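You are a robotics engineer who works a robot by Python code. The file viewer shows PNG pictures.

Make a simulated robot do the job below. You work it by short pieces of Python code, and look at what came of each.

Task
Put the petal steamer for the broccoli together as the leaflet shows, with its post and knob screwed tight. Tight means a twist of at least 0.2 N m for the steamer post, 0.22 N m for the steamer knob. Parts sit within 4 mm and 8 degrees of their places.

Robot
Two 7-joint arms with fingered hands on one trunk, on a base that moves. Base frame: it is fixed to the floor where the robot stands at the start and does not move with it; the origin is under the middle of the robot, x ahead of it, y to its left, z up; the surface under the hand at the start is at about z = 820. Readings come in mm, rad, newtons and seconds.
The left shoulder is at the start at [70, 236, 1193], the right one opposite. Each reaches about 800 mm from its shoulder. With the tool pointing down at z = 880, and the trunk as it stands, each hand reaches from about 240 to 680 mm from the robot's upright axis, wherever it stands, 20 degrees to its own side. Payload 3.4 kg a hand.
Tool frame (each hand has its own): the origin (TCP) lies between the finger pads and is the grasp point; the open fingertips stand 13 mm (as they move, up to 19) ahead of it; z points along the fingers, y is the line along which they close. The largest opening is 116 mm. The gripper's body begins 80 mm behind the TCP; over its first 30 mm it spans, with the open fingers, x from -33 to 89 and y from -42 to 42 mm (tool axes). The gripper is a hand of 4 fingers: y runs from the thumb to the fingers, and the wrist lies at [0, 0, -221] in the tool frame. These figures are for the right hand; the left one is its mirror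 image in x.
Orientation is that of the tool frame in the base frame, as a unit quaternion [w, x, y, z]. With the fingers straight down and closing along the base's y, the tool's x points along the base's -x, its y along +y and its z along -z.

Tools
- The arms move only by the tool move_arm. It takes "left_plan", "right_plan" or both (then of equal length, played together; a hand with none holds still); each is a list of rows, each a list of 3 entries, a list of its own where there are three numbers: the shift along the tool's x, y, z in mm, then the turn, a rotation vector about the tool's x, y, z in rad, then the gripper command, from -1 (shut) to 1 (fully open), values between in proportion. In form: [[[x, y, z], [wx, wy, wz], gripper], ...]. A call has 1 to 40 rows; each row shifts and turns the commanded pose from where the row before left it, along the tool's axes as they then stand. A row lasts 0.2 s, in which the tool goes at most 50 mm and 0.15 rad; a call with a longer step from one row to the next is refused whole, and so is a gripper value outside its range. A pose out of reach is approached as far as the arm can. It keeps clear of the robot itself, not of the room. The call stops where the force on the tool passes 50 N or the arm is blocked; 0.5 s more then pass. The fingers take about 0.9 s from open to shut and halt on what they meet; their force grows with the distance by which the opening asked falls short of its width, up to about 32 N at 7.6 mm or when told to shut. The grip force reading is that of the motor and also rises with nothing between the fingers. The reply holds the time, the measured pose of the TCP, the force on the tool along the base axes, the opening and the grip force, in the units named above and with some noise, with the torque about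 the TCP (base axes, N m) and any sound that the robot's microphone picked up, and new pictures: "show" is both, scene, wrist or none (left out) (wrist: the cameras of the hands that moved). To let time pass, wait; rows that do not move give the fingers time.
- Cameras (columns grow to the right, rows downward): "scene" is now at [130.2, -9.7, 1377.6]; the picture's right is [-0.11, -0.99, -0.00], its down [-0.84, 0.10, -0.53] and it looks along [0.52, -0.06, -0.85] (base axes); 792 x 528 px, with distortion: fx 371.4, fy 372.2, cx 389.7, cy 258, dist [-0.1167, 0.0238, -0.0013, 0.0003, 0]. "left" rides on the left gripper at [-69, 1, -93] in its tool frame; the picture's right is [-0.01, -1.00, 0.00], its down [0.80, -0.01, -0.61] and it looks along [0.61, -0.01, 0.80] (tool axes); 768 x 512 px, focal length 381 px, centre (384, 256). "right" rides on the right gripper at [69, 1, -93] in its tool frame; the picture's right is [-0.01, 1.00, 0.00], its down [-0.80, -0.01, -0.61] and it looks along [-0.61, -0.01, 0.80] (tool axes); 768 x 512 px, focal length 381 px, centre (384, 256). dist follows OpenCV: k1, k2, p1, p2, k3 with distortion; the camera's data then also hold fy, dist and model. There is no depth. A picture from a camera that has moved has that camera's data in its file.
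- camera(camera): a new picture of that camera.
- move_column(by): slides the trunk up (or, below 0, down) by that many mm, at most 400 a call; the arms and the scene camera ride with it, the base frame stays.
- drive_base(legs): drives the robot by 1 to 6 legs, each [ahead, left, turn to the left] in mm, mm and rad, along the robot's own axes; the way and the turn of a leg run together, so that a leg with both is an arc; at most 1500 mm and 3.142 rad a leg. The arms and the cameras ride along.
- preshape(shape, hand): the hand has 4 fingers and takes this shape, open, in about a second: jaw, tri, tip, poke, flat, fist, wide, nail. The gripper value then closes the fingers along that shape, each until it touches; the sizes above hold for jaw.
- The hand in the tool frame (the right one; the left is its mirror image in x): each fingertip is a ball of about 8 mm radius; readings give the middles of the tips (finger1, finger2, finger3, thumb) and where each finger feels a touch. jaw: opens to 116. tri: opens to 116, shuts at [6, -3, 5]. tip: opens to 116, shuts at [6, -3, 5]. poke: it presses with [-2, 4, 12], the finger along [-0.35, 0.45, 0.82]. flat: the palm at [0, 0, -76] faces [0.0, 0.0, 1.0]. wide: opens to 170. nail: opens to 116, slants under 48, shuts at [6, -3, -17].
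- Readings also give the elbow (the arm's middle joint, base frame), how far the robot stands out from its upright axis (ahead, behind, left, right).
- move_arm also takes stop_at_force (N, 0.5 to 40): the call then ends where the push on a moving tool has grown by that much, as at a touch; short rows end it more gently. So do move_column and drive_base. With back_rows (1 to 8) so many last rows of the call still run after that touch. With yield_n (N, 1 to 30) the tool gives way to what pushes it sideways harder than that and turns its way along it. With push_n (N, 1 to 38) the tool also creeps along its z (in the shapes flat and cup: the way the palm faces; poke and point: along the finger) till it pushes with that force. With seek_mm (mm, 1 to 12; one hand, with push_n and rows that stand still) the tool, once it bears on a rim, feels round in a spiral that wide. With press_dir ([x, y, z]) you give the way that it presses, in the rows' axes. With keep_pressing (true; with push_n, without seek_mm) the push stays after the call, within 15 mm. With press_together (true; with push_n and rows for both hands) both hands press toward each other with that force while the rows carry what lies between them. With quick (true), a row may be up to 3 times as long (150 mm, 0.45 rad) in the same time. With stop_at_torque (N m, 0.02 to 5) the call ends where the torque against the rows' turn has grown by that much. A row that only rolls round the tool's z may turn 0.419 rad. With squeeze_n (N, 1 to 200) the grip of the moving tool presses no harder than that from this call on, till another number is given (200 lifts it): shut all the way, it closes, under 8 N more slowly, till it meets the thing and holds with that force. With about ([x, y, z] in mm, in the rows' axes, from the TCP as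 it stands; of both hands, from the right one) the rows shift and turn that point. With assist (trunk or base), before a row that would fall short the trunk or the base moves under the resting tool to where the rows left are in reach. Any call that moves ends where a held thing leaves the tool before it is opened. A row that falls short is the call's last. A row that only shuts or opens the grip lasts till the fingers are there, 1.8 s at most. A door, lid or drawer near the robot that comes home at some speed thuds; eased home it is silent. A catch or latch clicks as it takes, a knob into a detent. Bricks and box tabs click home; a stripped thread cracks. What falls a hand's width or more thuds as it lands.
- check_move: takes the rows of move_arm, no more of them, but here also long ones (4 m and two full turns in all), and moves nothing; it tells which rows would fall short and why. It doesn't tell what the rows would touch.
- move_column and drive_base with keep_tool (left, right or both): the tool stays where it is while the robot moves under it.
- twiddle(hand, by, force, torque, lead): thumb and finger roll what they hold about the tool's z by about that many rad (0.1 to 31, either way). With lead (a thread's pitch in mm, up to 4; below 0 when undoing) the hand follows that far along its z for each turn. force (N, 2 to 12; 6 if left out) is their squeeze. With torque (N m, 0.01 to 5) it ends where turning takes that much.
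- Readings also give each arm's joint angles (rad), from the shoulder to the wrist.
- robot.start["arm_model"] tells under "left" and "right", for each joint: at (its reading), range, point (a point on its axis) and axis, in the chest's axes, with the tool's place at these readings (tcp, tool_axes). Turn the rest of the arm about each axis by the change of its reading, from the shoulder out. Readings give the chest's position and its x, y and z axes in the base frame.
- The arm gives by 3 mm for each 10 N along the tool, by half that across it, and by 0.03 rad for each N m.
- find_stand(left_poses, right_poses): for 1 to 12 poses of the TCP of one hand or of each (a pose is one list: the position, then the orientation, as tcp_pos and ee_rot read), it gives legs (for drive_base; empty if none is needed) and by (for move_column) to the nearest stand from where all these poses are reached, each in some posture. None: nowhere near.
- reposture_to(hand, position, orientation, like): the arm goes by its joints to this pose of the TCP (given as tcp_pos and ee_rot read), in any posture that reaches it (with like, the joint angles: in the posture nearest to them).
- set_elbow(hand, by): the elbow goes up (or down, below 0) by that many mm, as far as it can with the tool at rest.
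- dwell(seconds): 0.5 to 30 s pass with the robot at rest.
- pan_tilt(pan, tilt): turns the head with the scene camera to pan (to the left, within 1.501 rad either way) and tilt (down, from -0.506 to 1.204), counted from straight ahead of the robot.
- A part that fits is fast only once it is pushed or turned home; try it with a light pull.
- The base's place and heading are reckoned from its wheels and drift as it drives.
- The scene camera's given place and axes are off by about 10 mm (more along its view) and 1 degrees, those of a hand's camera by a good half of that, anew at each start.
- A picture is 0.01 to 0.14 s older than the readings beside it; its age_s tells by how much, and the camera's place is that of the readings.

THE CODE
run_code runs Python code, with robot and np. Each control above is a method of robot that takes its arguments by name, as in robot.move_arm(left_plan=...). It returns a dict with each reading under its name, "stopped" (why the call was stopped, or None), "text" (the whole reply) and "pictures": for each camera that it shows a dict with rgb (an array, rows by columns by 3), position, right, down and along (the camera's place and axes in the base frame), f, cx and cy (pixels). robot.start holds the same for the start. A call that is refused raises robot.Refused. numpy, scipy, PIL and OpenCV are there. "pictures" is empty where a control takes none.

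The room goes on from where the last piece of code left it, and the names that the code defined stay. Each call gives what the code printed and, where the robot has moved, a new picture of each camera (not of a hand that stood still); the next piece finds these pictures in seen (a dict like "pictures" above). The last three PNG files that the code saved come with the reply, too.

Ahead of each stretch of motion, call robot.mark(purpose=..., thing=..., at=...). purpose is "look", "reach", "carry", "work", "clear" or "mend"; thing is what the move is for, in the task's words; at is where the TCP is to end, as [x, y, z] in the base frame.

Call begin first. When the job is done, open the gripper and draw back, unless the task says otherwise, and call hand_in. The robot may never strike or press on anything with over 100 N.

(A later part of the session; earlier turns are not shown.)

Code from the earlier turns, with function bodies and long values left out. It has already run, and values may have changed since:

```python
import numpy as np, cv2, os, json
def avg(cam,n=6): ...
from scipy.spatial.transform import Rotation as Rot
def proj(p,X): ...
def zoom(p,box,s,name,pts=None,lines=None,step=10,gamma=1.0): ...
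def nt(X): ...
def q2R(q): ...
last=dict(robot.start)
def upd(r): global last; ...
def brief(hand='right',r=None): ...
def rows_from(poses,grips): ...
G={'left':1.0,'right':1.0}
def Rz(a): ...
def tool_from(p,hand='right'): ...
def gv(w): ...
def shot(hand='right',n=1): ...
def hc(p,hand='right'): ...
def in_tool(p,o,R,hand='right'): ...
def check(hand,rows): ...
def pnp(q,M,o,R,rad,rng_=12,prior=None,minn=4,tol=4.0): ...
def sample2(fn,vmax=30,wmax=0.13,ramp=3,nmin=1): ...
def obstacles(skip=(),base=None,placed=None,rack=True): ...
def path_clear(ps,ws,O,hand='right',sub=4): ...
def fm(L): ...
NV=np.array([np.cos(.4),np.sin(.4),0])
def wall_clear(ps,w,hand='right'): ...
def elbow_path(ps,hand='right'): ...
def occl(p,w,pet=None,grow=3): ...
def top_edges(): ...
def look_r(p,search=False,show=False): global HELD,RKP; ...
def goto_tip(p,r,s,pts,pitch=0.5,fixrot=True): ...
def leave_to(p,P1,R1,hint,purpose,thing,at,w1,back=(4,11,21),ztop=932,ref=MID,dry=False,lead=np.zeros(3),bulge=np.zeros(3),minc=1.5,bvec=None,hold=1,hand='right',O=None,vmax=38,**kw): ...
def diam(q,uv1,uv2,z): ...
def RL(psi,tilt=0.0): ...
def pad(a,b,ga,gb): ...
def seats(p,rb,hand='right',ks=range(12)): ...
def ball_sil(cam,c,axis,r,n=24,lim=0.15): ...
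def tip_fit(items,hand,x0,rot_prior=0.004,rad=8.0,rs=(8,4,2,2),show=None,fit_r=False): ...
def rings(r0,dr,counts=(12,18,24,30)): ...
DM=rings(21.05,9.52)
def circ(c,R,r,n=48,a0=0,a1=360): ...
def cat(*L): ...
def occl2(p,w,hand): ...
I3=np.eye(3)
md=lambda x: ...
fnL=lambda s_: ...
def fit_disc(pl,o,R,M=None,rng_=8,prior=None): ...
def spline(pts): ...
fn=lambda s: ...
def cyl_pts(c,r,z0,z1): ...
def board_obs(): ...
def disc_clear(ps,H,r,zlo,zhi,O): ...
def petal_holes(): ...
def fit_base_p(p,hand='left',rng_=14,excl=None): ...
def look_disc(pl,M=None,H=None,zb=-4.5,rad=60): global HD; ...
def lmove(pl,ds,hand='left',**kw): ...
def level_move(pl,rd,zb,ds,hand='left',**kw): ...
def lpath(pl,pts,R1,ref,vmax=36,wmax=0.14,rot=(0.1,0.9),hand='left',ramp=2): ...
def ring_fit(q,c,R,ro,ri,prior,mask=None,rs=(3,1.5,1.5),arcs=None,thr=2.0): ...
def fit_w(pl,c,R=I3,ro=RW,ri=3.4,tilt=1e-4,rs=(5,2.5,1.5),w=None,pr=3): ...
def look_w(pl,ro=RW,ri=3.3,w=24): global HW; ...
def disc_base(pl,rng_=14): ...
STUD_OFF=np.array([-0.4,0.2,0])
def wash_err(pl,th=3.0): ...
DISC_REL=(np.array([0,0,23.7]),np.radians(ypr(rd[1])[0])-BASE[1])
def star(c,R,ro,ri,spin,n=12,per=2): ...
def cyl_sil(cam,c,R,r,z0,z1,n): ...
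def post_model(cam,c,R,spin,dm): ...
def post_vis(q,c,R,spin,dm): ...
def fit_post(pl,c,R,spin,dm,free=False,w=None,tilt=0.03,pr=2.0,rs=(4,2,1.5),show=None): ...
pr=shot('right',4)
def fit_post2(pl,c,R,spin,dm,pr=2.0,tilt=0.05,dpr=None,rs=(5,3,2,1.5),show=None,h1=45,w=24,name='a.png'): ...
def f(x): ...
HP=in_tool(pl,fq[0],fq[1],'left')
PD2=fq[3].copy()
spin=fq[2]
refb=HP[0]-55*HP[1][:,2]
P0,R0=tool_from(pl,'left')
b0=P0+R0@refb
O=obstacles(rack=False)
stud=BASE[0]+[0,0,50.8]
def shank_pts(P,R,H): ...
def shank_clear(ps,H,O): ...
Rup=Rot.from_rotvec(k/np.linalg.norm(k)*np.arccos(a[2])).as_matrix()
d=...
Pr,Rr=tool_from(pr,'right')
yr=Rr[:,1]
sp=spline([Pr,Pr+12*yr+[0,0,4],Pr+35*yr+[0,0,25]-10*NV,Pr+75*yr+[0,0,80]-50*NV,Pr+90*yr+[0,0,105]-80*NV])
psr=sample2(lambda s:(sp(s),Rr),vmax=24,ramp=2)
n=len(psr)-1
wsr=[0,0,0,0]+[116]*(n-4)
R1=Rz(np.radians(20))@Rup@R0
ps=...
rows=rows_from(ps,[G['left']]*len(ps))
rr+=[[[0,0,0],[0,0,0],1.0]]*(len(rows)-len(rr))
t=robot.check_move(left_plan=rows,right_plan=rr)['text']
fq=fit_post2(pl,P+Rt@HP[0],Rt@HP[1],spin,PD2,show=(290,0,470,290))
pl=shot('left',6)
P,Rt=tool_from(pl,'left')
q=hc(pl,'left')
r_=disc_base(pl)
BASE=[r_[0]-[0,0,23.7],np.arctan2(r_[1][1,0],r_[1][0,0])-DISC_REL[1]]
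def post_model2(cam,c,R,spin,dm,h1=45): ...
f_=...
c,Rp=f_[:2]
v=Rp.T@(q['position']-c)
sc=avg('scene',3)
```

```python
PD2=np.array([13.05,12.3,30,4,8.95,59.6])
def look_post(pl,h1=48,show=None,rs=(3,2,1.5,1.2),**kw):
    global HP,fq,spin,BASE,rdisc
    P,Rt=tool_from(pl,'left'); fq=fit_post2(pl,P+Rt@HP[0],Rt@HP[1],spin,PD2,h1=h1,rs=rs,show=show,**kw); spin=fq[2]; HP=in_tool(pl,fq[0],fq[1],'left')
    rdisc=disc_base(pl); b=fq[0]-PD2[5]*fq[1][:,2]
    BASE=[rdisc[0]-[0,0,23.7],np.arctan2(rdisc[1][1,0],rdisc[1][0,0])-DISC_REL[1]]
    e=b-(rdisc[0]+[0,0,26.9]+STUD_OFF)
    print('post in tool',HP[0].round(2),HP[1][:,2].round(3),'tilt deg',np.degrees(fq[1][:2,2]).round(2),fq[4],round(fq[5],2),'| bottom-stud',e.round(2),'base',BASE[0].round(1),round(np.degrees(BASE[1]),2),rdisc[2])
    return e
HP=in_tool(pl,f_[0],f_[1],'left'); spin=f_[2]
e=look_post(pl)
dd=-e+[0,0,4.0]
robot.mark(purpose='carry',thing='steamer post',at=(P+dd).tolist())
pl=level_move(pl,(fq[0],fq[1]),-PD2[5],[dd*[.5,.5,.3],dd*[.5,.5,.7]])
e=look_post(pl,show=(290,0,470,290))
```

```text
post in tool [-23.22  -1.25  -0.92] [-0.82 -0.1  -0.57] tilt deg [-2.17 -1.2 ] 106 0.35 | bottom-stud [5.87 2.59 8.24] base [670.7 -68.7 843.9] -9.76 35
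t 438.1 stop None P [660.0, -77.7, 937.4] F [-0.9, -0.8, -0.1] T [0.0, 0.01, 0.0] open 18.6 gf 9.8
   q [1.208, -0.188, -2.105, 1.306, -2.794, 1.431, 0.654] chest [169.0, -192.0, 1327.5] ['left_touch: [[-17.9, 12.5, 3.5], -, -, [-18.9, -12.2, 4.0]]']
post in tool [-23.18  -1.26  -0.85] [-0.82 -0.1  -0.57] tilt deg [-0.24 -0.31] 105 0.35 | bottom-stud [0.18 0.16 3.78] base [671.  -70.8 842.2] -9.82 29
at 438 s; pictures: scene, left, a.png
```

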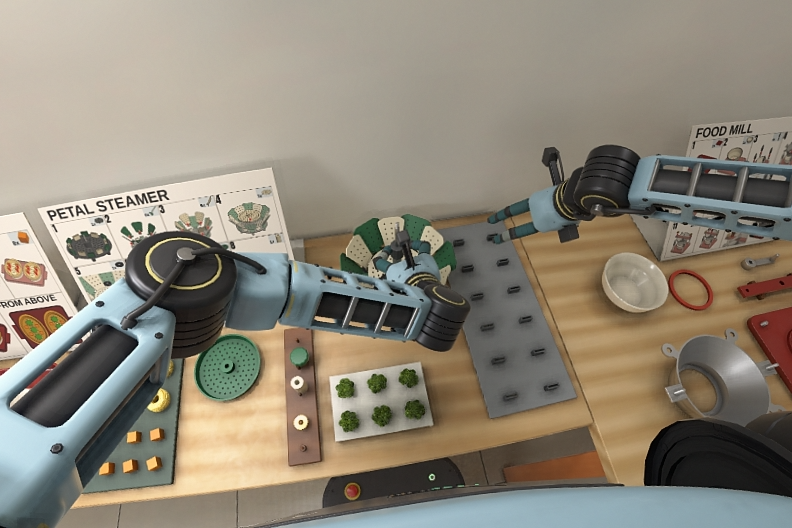

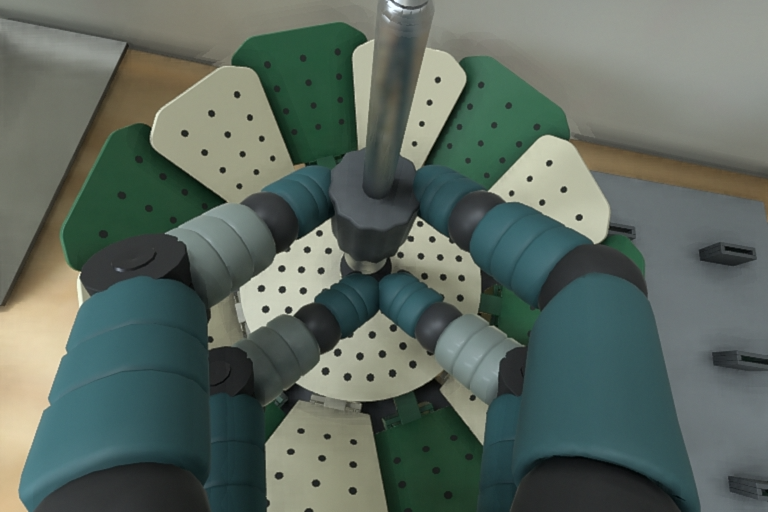

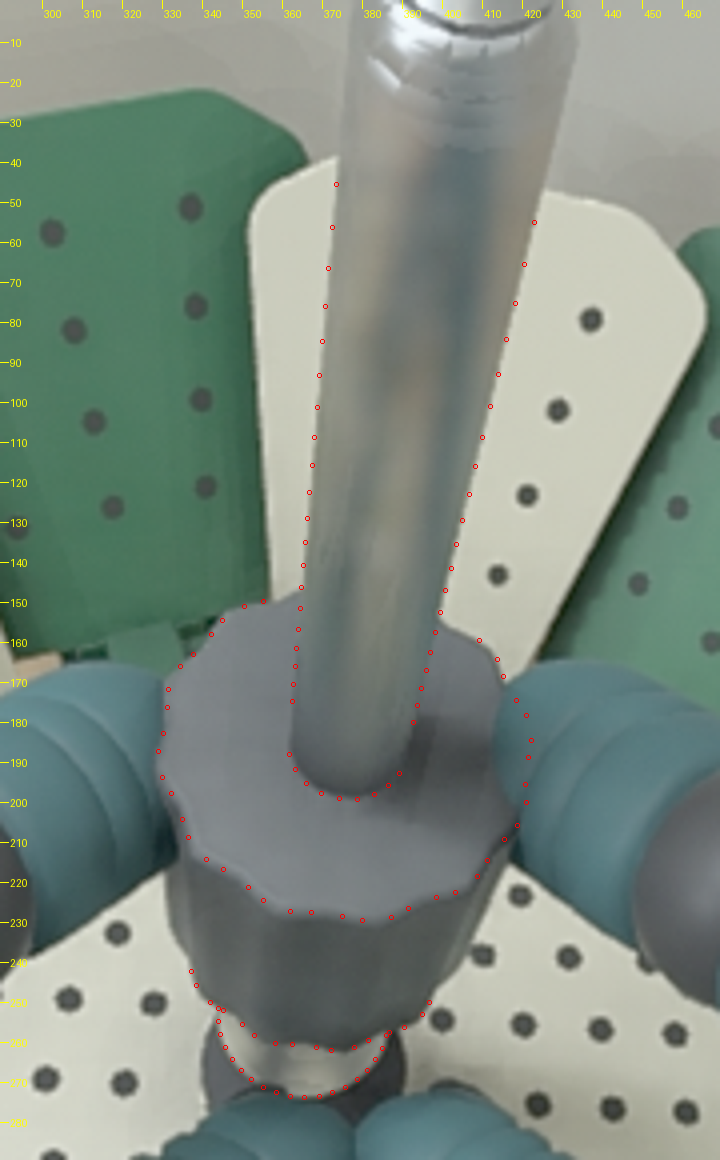

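```python
P,Rt=tool_from(pl,'left')
robot.mark(purpose='carry',thing='steamer post',at=(P+[0,0,-10]).tolist())
pl=lmove(pl,[[-0.1,-0.08,-1.5]]*2+[[0,0,-1.2]]*11,stop_at_force=3.0)
e=look_post(pl,show=(290,0,470,290))
```

```text
t 441.3 stop stopped in row 13 (left hand): the force on the tool changed by as much as was asked; the commanded pose now lies on the row's line, as far along as the tool got P [661.5, -76.8, 924.5] F [0.7, 0.0, 1.2] T [-0.01, 0.0, -0.04] open 18.3 gf 9.6
   q [1.178, -0.204, -2.124, 1.255, -2.808, 1.407, 0.663] chest [168.9, -192.0, 1327.4] ['left_touch: [[-17.9, 12.3, 3.4], -, -, [-18.3, -13.6, 3.9]]']
post in tool [-23.54  -1.55  -0.95] [-0.83 -0.1  -0.56] tilt deg [0.32 0.16] 105 0.38 | bottom-stud [ 0.34 -0.93 -9.01] base [671.4 -68.7 842.5] -9.77 23
at 441 s; pictures: scene, left, a.png
```

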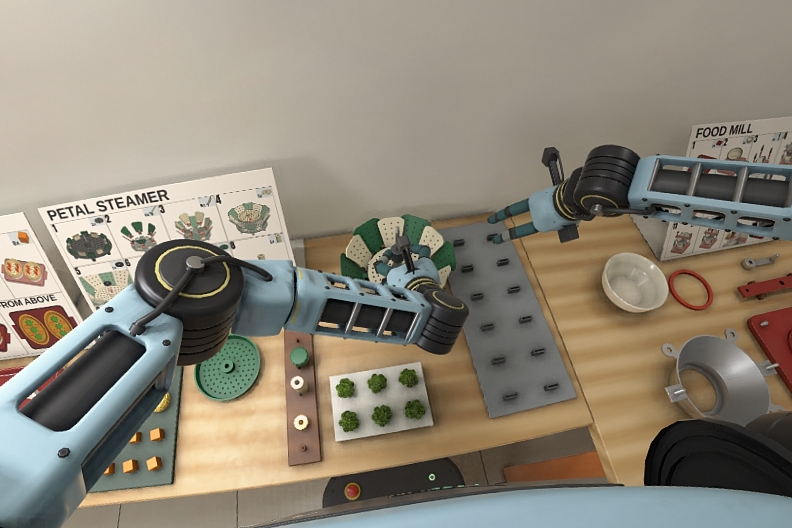

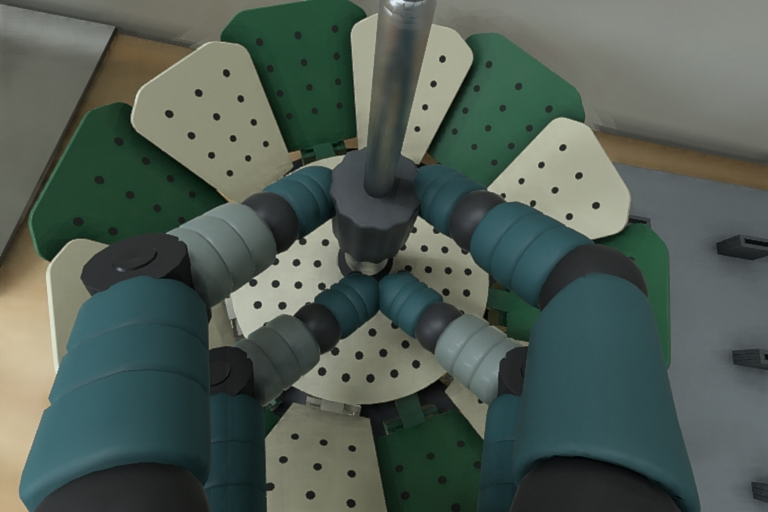

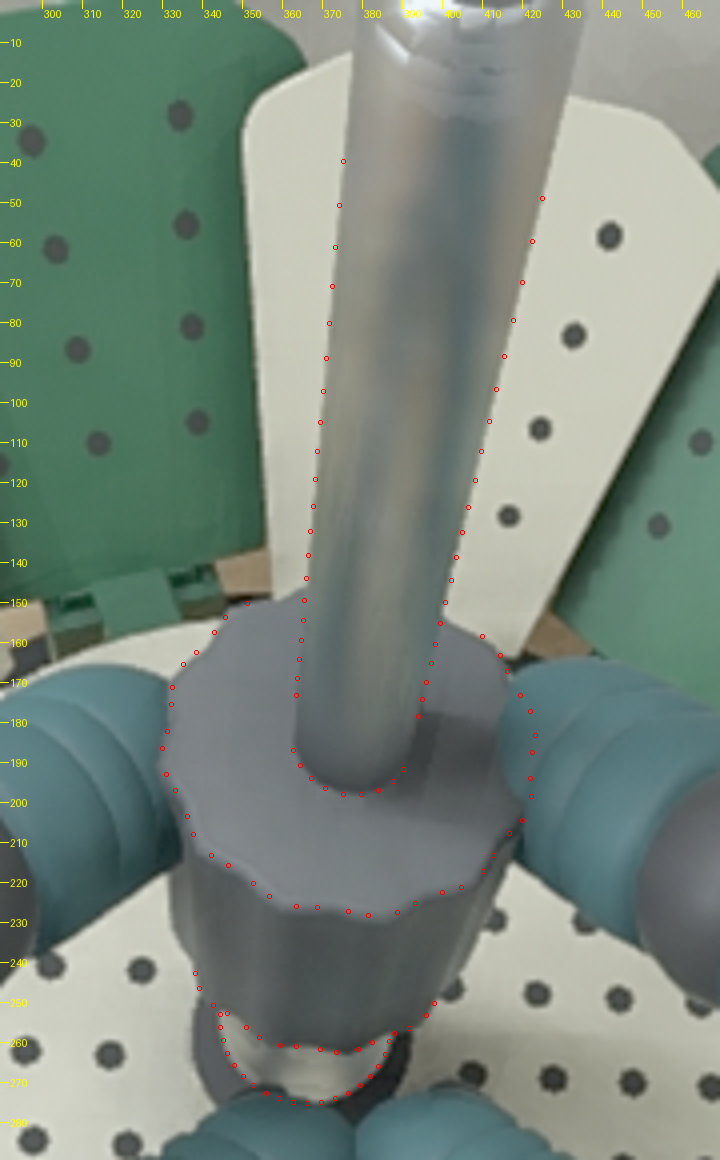

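```python
P,Rt=tool_from(pl,'left'); c=fq[0].copy(); c[:2]=0.5*(c[:2]+BASE[0][:2]+STUD_OFF[:2])
pin=np.array([-18.7,0,4.4]); R1=RL(np.radians(35)); tgt=c+[0,0,-6.5]
print(P+Rt@pin,tgt)
ps=lpath(pl,[tgt],R1,pin,wmax=0.13,rot=(0,1),ramp=2) if False else None
p0=P+Rt@pin; rv=Rot.from_matrix(R1@Rt.T).as_rotvec()
def fn(s):
    R=Rot.from_rotvec(rv*s).as_matrix()@Rt; return p0+(tgt-p0)*s-R@pin,R
ps=[(P,Rt)]*2+sample2(fn,wmax=0.13,ramp=2)
Op={'rod':np.concatenate([circ(c+[0,0,z],I3,4,8)[0] for z in range(3,68,4)]),'grip':np.concatenate([circ(c-[0,0,z],I3,13,24)[0] for z in range(0,31,5)]),'shank':np.concatenate([circ(c-[0,0,z],I3,9,16)[0] for z in range(33,61,5)])}
O=obstacles(rack=False); O.pop('stud'); O.update(Op)
print(fm(path_clear(ps,42,O,'left')),[round((R.T@(c+[0,0,66.6]-P_))[2],1) for P_,R in ps])
G['left']=gv(42); rows=rows_from(ps,[G['left']]*len(ps)); t=check('left',rows); print(t[:80],elbow_path(ps,'left')[0])
assert 'short' not in t
robot.mark(purpose='mend',thing='steamer post',at=ps[-1][0].tolist())
upd(robot.move_arm(left_plan=rows)); brief('left'); shot('left'); pl=shot('left',3)
HP=in_tool(pl,c,fq[1],'left'); e=look_post(pl,show=(280,90,480,480),w=42,rs=(6,4,2,1.5),h1=50)
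```

```text
[672.67 -67.66 936.55] [671.36 -68.91 937.18]
[(5.6, 'rod', 'palm', 10.8), (6.6, 'grip', 'th.tip', 0.0), (14.2, 'shank', 'f2.tip', 0.0), (22.9, 'P7', 'f2.prox', 0.0), (24.2, 'P6', 'f2.prox', 0.0)] [np.float64(-38.4), np.float64(-38.4), np.float64(-38.4), np.float64(-40.7), np.float64(-45.1), np.float64(-51.2), np.float64(-56.5), np.float64(-60.9), np.float64(-64.3), np.float64(-66.8), np.float64(-68.3), np.float64(-68.7), np.float64(-68.7)]
every row is in reach
left fingertips at the last pose, as now bent (base frame) [ 1.17 -0.21 -1.51  0.76 -1.95  1.39 -0.36]
t 445.1 stop None P [654.8, -80.8, 941.6] F [-0.1, 0.2, 0.0] T [0.0, -0.03, -0.04] open 42.6 gf 0.1
   q [1.225, -0.188, -1.616, 0.806, -1.829, 1.353, -0.325] chest [169.3, -192.0, 1327.5] []
post in tool [-22.87   0.61  -8.22] [-0.01  0.02 -1.  ] tilt deg [0.07 1.32] 69 0.68 | bottom-stud [ 2.06 -0.04 -3.62] base [672.4 -70.3 842.5] -9.66 53
at 445 s; pictures: scene, left, a.png
```

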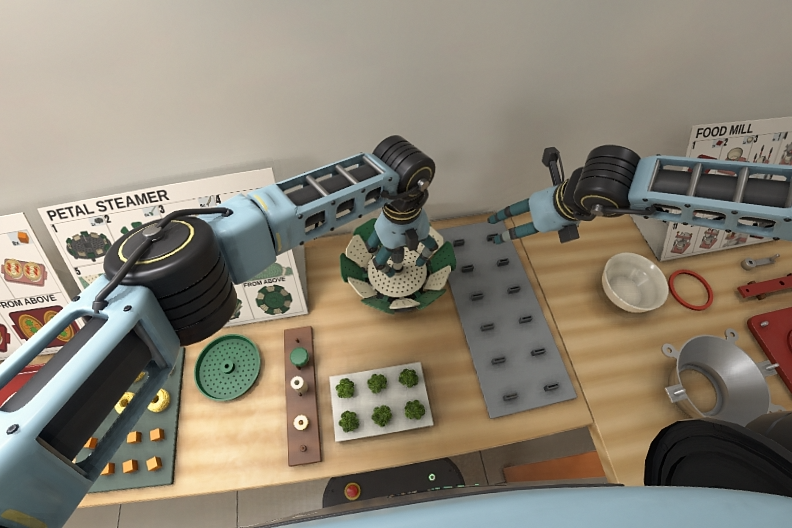

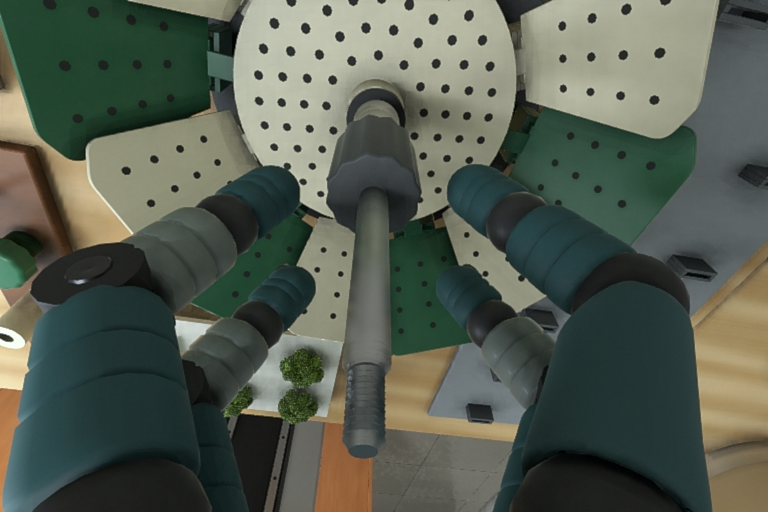

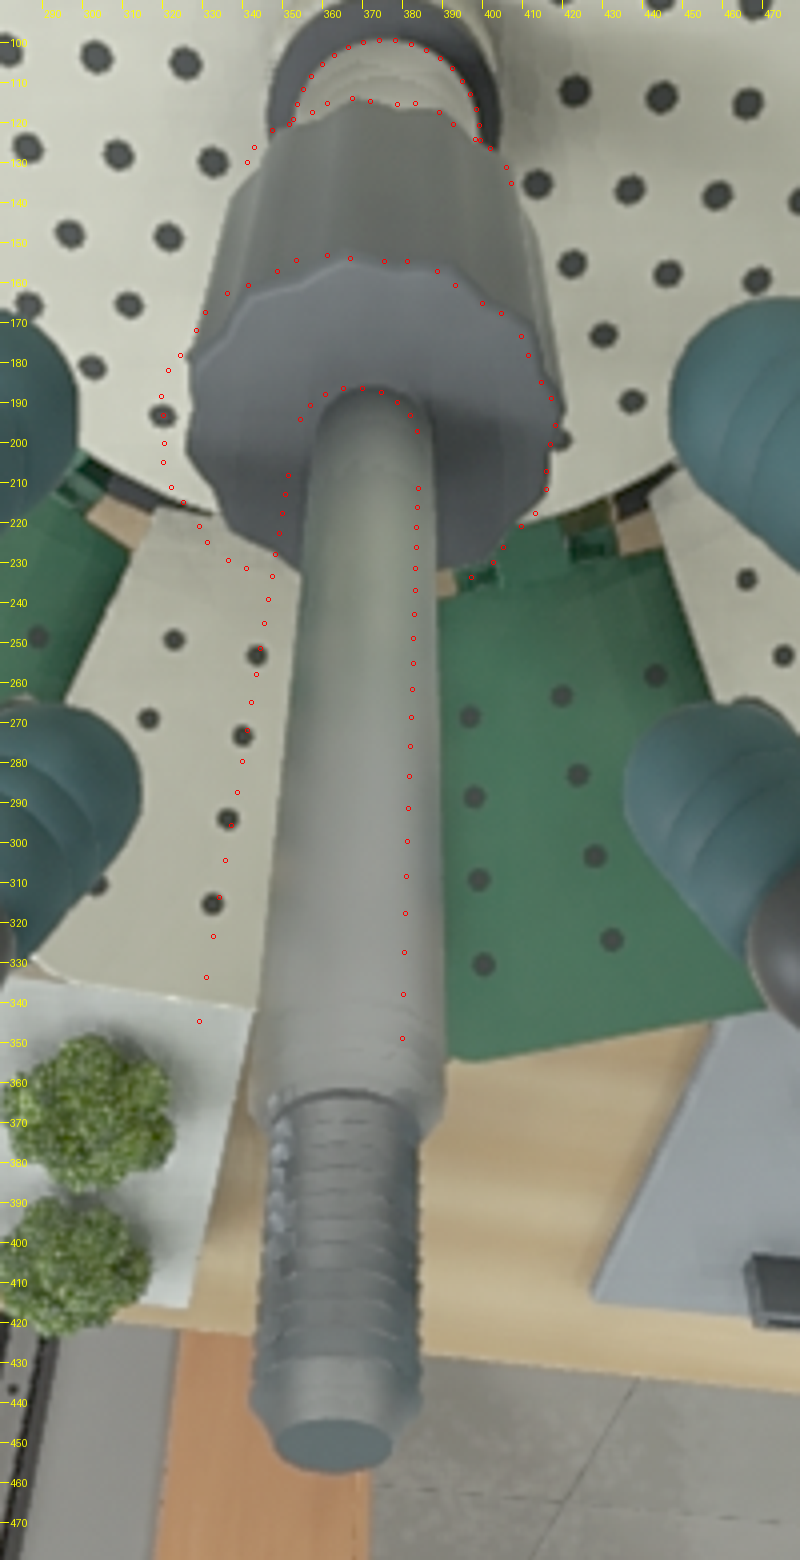

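```python
c=rdisc[0]+STUD_OFF+[0,0,26.9-9+59.6]
HP=in_tool(pl,c,Rz(np.arctan2(fq[1][1,0],fq[1][0,0])),'left'); e=look_post(pl,show=(280,70,480,400),w=42,rs=(4,3,2,1.5),h1=50)
print(last['text'])
for k in range(12): pass
seats(pl,(BASE[0],Rz(BASE[1])),'left');
```

```text
post in tool [-20.53  -0.33  -3.39] [ 0.01  0.   -1.  ] tilt deg [-0.29 -0.16] 119 0.43 | bottom-stud [ 1.03 -0.64 -8.45] base [672.4 -70.3 842.5] -9.66 53
t: 445.1
left_tcp_pos: [654.8, -80.8, 941.6]
left_ee_rot: [-0.003, -0.298, 0.954, -0.001]
left_contact_force: [-0.1, 0.2, 0.0]
left_ft_torque: [0.0, -0.03, -0.04]
left_opening: 42.6
left_grasp_force: 0.1
left_shape: tip
left_fingertips: [[-18.9, 29.4, 3.7], [18.6, 29.3, 4.8], [18.6, -29.3, 4.4], [-19.3, -28.5, 4.0]]
left_joint angles: [1.225, -0.188, -1.616, 0.806, -1.829, 1.353, -0.325]
left_elbow: [396.6, 75.8, 1236.4]
right_tcp_pos: [746.2, -297.7, 993.3]
right_ee_rot: [-0.045, 0.954, 0.209, 0.212]
right_contact_force: [-0.5, 0.0, 0.1]
right_ft_torque: [0.02, 0.0, -0.03]
right_opening: 115.7
right_grasp_force: 0.0
right_shape: tip
right_fingertips: [[19.3, 65.0, 4.6], [-19.6, 65.0, 5.3], [-18.4, -65.0, 4.5], [18.1, -66.5, 4.8]]
right_joint angles: [1.705, 1.253, -2.154, 1.988, -2.115, 0.84, -0.637]
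right_elbow: [518.0, -573.7, 1323.7]
left joints allow a turn about the tool's z of: [2.618, -3.316]
trunk travel left (down, up): [-834.0, 106.0]
robot x, y, heading: [168.5, -193.4, 0.394]
stands out: [590.0, 263.0, 295.0, 562.0]
chest position: [169.3, -192.0, 1327.5]
chest axes: [[0.9245, 0.3813, -0.0028], [-0.3813, 0.9245, 0.0019], [0.0033, -0.0007, 1.0]]
head pan, tilt: [-0.152, 0.998]
4 G tip [ -0.9   0.4 -15.3] toe z 19.3 ypr [ 0.4 -0.4  0.3] 11 0.05
5 C tip [ -0.8   0.3 -15.4] toe z 19.3 ypr [ 0.4 -0.3  0.1] 8 0.02
7 C tip [ -0.7   0.7 -15.2] toe z 19.6 ypr [ 0.3  0.2 -0.1] 6 0.04
8 G tip [ -0.4   0.9 -15. ] toe z 19.7 ypr [-0.   0.1 -0.4] 9 0.05
10 G tip [  0.2   0.9 -15. ] toe z 19.7 ypr [ 0.4 -0.1  2. ] 10 0.09
11 C tip [  0.3  -0.  -15. ] toe z 19.7 ypr [ 0.5 -0.1 -2.3] 11 0.03
at 445 s; pictures: a.png
```

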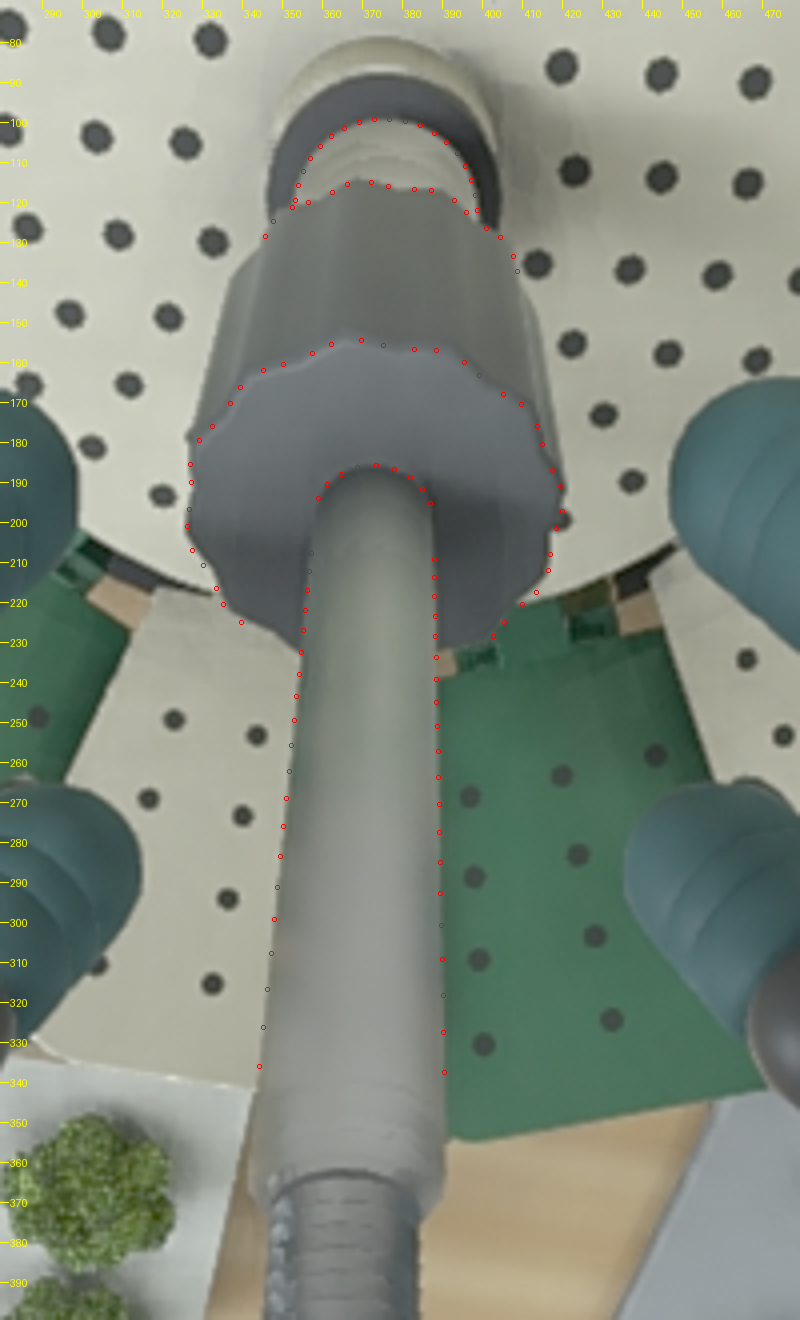

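```python
P,Rt=tool_from(pl,'left'); dd=Rt@np.array([HP[0][0]+18.9,HP[0][1],HP[0][2]+2.6]); print(dd)
robot.mark(purpose='reach',thing='steamer post',at=(P+dd).tolist())
G['left']=gv(31); c,Rp=fq[0].copy(),fq[1].copy()
pl=lmove(pl,[dd*0.5,dd*0.5]); HP=in_tool(pl,c,Rp,'left'); e=look_post(pl,w=31,h1=50,rs=(4,3,2,1.5))
def yaw_post(): return np.degrees(np.arctan2(fq[1][1,0],fq[1][0,0])+fq[2])
print(yaw_post())
robot.mark(purpose='work',thing='steamer post',at=last['left_tcp_pos'])
r=robot.twiddle(hand='left',by=0.3,force=5,lead=1.5); upd(r); print(r['text'])
c,Rp=fq[0].copy(),fq[1].copy(); shot('left'); pl=shot('left',2); HP=in_tool(pl,c,Rp,'left'); e=look_post(pl,w=31,h1=50,rs=(6,4,3,2,1.5),show=(280,70,480,400)); print(yaw_post())
```

```text
[1.53 0.66 0.78]
t 446.3 stop None P [656.4, -80.0, 943.5] F [0.2, -1.1, 0.4] T [-0.03, -0.01, 0.03] open 29.6 gf 0.1
   q [1.229, -0.188, -1.614, 0.805, -1.829, 1.354, -0.325] chest [169.2, -191.8, 1327.5] []
post in tool [-19.41  -1.74  -2.94] [ 0.   -0.02 -1.  ] tilt deg [ 0.4  -0.83] 92 0.81 | bottom-stud [ 0.98 -0.45 -7.65] base [671.8 -69.2 842.7] -9.69 49
41.66005060051526
t: 452.2
left_tcp_pos: [656.9, -80.0, 944.0]
left_ee_rot: [-0.004, -0.155, 0.988, -0.004]
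left_contact_force: [0.1, 1.1, -0.7]
left_mean force: [-0.04, 0.41, 0.06]
left_ft_torque: [-0.01, 0.0, -0.01]
left_opening: 22.5
left_grasp_force: 0.1
left_shape: tip
left_fingertips: [[-19.0, 19.4, 5.2], [18.9, 18.6, 4.3], [19.4, -17.7, 4.0], [-19.2, -18.8, 4.5]]
left_touch: [[-18.5, 12.4, 4.9], -, -, [-19.6, -12.7, 5.0]]
left_joint angles: [1.236, -0.192, -1.625, 0.798, -1.808, 1.349, -0.628]
left_elbow: [399.8, 73.3, 1238.3]
right_tcp_pos: [746.2, -297.6, 993.3]
right_ee_rot: [-0.045, 0.954, 0.209, 0.212]
right_contact_force: [0.6, 0.3, 0.4]
right_mean force: [0.0, -0.25, -0.18]
right_ft_torque: [0.0, 0.01, -0.01]
right_opening: 115.7
right_grasp_force: 0.0
right_shape: tip
right_fingertips: [[19.3, 65.0, 4.6], [-19.6, 65.0, 5.3], [-18.4, -65.0, 4.5], [18.1, -66.5, 4.8]]
right_joint angles: [1.705, 1.253, -2.154, 1.988, -2.114, 0.84, -0.637]
right_elbow: [518.0, -573.7, 1323.7]
trunk travel left (down, up): [-834.0, 106.0]
robot x, y, heading: [168.5, -193.4, 0.394]
stands out: [593.0, 263.0, 296.0, 562.0]
chest position: [169.2, -191.7, 1327.5]
chest axes: [[0.9244, 0.3813, -0.0028], [-0.3813, 0.9244, 0.0017], [0.0032, -0.0005, 1.0]]
head pan, tilt: [-0.152, 0.998]
fingers rolled: 0.297
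strokes: 1
post in tool [-20.02   3.04  -5.51] [-0.01 -0.01 -1.  ] tilt deg [1.07 0.32] 63 0.94 | bottom-stud [-0.14  1.69 -4.56] base [673.9 -73.3 842.6] -12.21 49
40.31651962312013
at 452 s; pictures: scene, left, a.png
```

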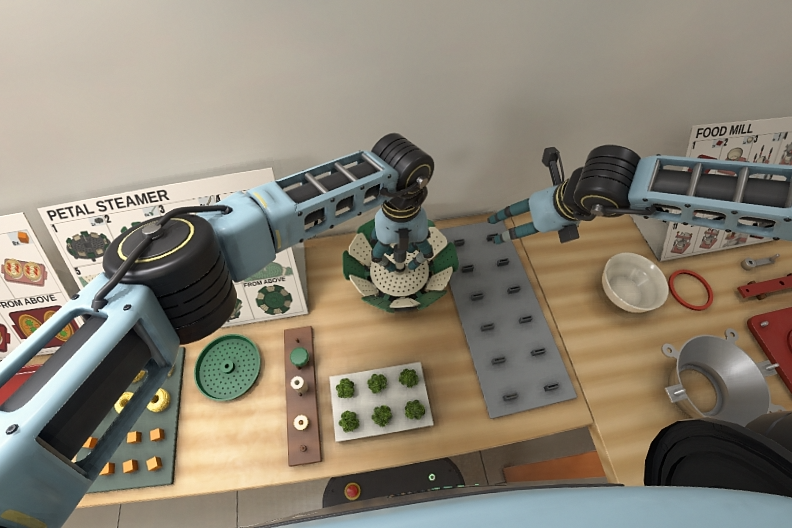

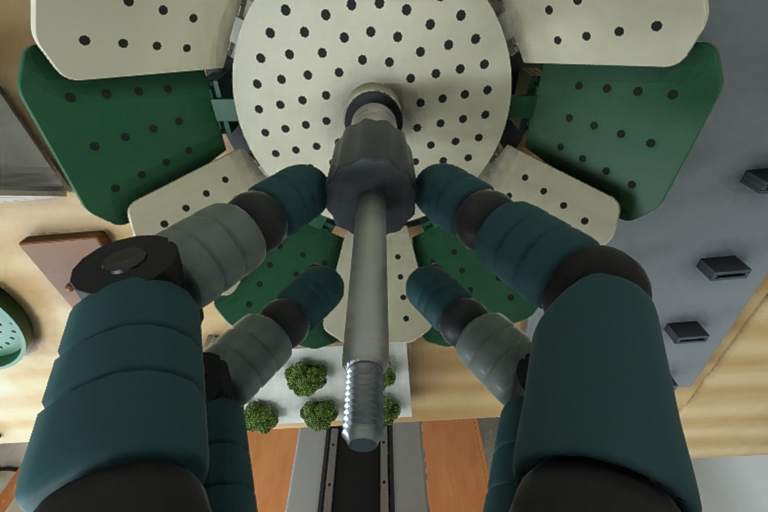

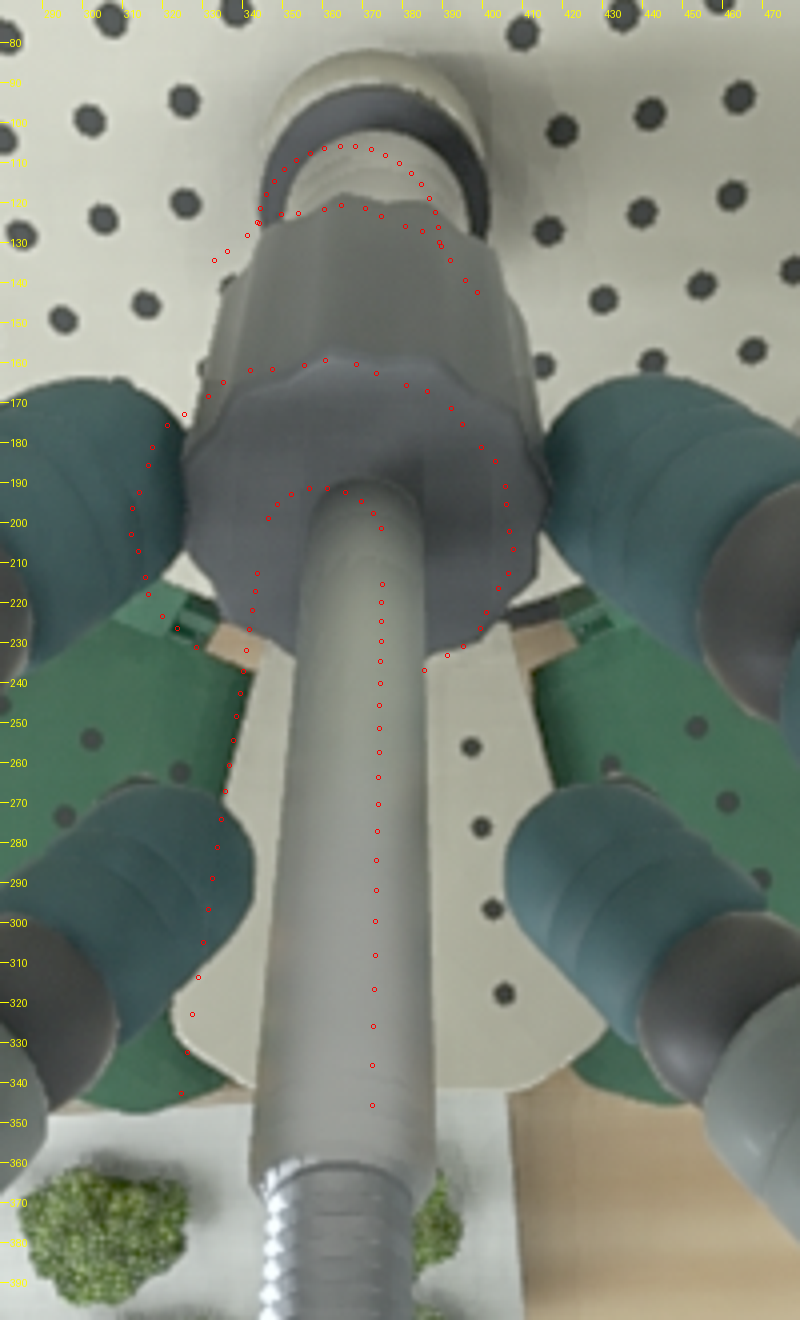

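```python
def look_post2(pl,w=24,show=None,depth=None):
    # post standing on the stud: start from the disc centre, scan the spin
    global HP,fq,BASE,rdisc,PDEPTH,BYAW
    q=hc(pl,'left'); best=None
    for dy in (0,-4,4,-8,8,-12,-16,-20):
        r_=pnp(q,DM,BASE[0]+[0,0,23.7],Rz(BASE[1]+DISC_REL[1]+np.radians(dy)),1.6,rng_=16,tol=3.0,prior=np.array([5,5,5,.01,.01,.1]))
        if r_ is not None and (best is None or r_[2]>best[2]): best=r_
    rdisc=best; BASE=[rdisc[0]-[0,0,23.7],np.arctan2(rdisc[1][1,0],rdisc[1][0,0])-DISC_REL[1]]
    c=rdisc[0]+[0.4,-0.2,26.9+PDEPTH+59.6]; res=[]
    for sp in np.arange(0,np.pi/6-1e-6,np.pi/24): res.append(fit_post2(pl,c,I3,sp,PD2,h1=50,w=w,rs=(4,3,2,1.5),tilt=0.015,pr=1.5))
    fq=min(res,key=lambda r:r[5]-0.002*r[4]); fq=fit_post2(pl,*fq[:4],h1=50,w=w,rs=(2,1.5),tilt=0.015,pr=1.5,show=show)
    HP=in_tool(pl,fq[0],fq[1],'left'); e=fq[0]-59.6*fq[1][:,2]-(rdisc[0]+[0,0,26.9]); PDEPTH=e[2]
    rb=fit_base_p(pl); BYAW=np.degrees(np.arctan2(rb[1][1,0],rb[1][0,0])) if rb is not None else np.nan
    print('post in tool',HP[0].round(2),HP[1][:,2].round(3),'tilt',np.degrees(fq[1][:2,2]).round(2),'spin',round(np.degrees(fq[2])%30,1),fq[4],round(fq[5],2),'| bottom-stud',e.round(2),'base',BASE[0].round(1),'disc yaw',round(np.degrees(BASE[1]),2),rdisc[2],'petal yaw',round(BYAW,2),rb and rb[2])
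    return e
PDEPTH=-8.5; e=look_post2(pl,show=(280,70,480,400))
ab=[-19.1,0,4.5]
try: print(robot.check_move(left_plan=[[[0,0,0],[0,0,0.3],gv(16)]]*7,about=ab)['text'])
except Exception as ex: print(ex)
```

```text
post in tool [-18.62   0.37  -1.21] [ 0.02 -0.01 -1.  ] tilt [-0.5  -0.16] spin 27.0 109 0.41 | bottom-stud [ 0.56 -0.61 -8.84] base [673.9 -73.3 842.6] disc yaw -12.21 49 petal yaw -12.25 37
every row is in reach
left fingertips at the last pose, as now bent (base frame): [[694.0, -79.0, 938.0], [701.0, -41.0, 939.0], [665.0, -33.0, 939.0], [656.0, -70.0, 938.0]]
at 452 s; pictures: scene, a.png
```

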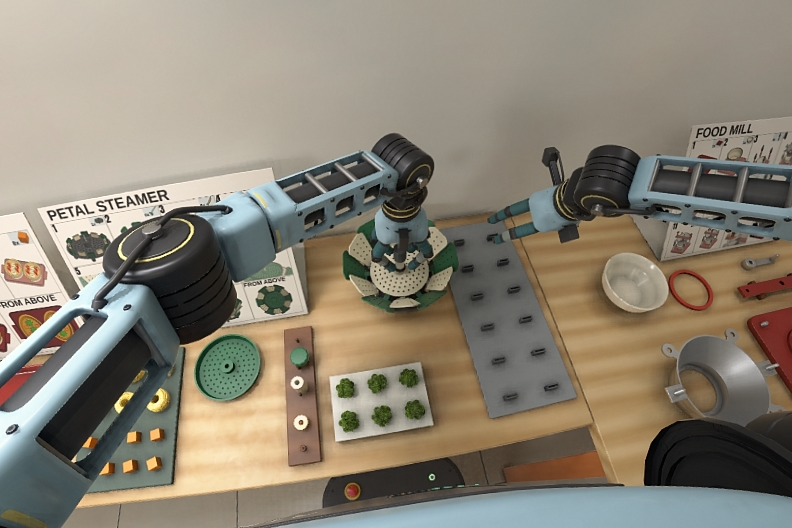

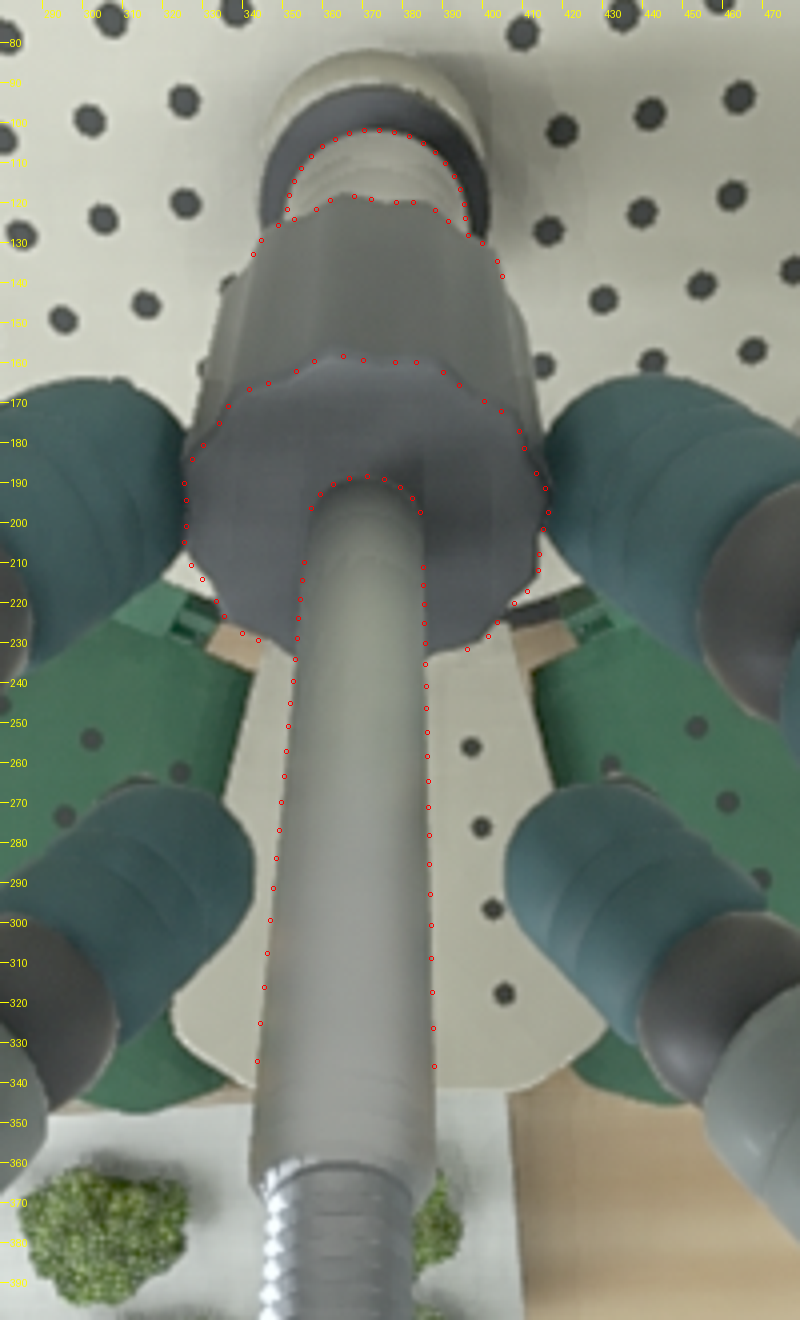

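```python
def tq(ab,r=None):
    r=r or last; R=q2R(r['left_ee_rot']) if 'q2R' in globals() else Rot.from_quat(np.roll(r['left_ee_rot'],-1)).as_matrix()
    F=np.array(r['left_contact_force']); T=np.array(r['left_ft_torque']); return round(float((T-np.cross(R@np.array(ab)/1000,F))[2]),3)
def extra(): return [l for l in last['text'].split('\n') if not l.startswith(('left_','right_','t:','trunk','robot x','stands','chest','head'))]
ab=[-18.9,0.1,4.5]; G['left']=gv(14)
robot.mark(purpose='work',thing='steamer post',at=last['left_tcp_pos'])
upd(robot.move_arm(left_plan=[[[0,0,0],[0,0,0],G['left']]],squeeze_n=12)); brief('left')
rows=[[[0,0,0],[0,0,a],G['left']] for a in [0.15]+[0.28]*7+[0.12]]
upd(robot.move_arm(left_plan=rows,about=ab,push_n=3,stop_at_torque=0.15)); brief('left'); print(extra(),tq(ab))
shot('left'); pl=shot('left',2); e=look_post2(pl,show=(280,70,480,400))
```

```text
t 453.1 stop None P [656.9, -80.1, 943.7] F [-0.2, -0.6, -0.5] T [0.0, 0.02, -0.02] open 18.1 gf 12.2
   q [1.236, -0.192, -1.625, 0.796, -1.808, 1.349, -0.628] chest [169.3, -191.7, 1327.5] ['left_touch: [[-18.6, 13.5, 5.7], -, -, [-19.7, -11.9, 4.4]]']
Traceback (most recent call last):
  File "code314", line 9, in <module>
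    upd(robot.move_arm(left_plan=rows,about=ab,push_n=3,stop_at_torque=0.15)); brief('left'); print(extra(),tq(ab))
        ~~~~~~~~~~~~~~^^^^^^^^^^^^^^^^^^^^^^^^^^^^^^^^^^^^^^^^^^^^^^^^^^^^^^
Refused: row 2 steps farther than a row can; nothing moved
at 453 s; pictures: scene, left
```

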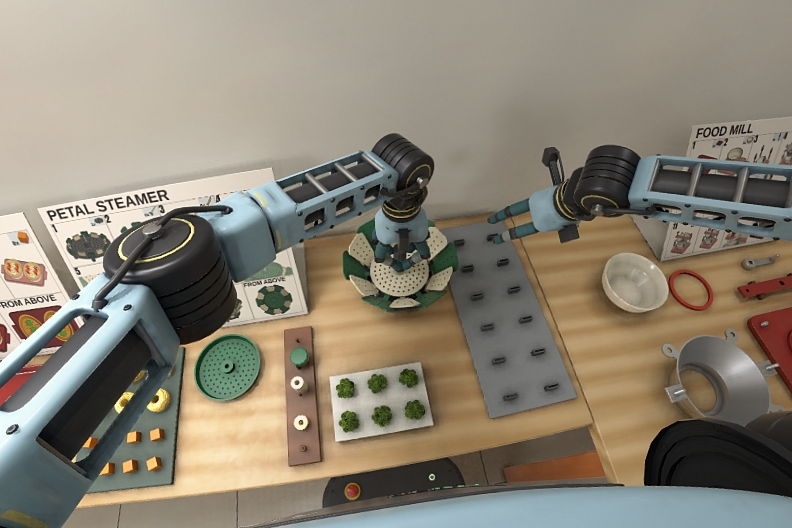

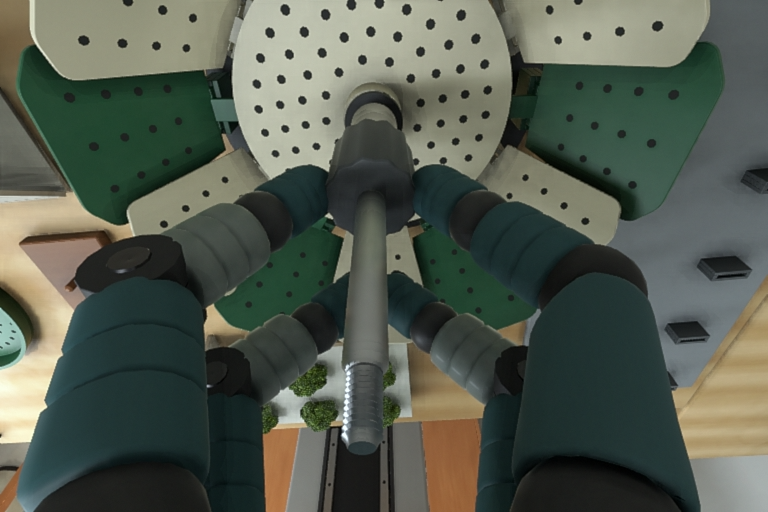

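```python
ab=[-18.9,0.3,4.5]
rows=[[[0,0,0],[0,0,0.148],G['left']]]*15
print(robot.check_move(left_plan=rows,about=ab)['text'][:100])
upd(robot.move_arm(left_plan=rows,about=ab,push_n=3,stop_at_torque=0.15)); brief('left'); print(extra(),tq(ab))
shot('left'); pl=shot('left',2); e=look_post2(pl,show=(280,70,480,400))
```

```text
every row is in reach
left fingertips at the last pose, as now bent (base frame): [[691.0, -80.0, 93
t 456.8 stop None P [680.2, -56.1, 941.2] F [0.3, 0.3, 2.5] T [-0.05, 0.01, 0.03] open 18.3 gf 11.7
   q [1.265, -0.286, -1.686, 0.529, -1.696, 1.307, -3.005] chest [168.5, -191.9, 1327.5] ['left_touch: [[-18.5, 13.3, 5.2], -, -, [-18.9, -12.9, 3.1]]', 'left hand out of reach, approached as far as the arm can: row 15 (row 15: joint 7 at its end (1 is at the shoulder); short by 0.0 mm and 0.017 rad)']
['left hand out of reach, approached as far as the arm can: row 15 (row 15: joint 7 at its end (1 is at the shoulder); short by 0.0 mm and 0.017 rad)', "left joints allow a turn about the tool's z of: [0.0, -5.934]"] 0.026
post in tool [-18.89   0.25  -2.22] [-0. -0. -1.] tilt [0.13 0.24] spin 22.2 104 0.44 | bottom-stud [ 0.1  -0.97 -9.2 ] base [673.2 -73.5 841.7] disc yaw -12.86 50 petal yaw -12.58 24
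at 457 s; pictures: scene, left, a.png
```

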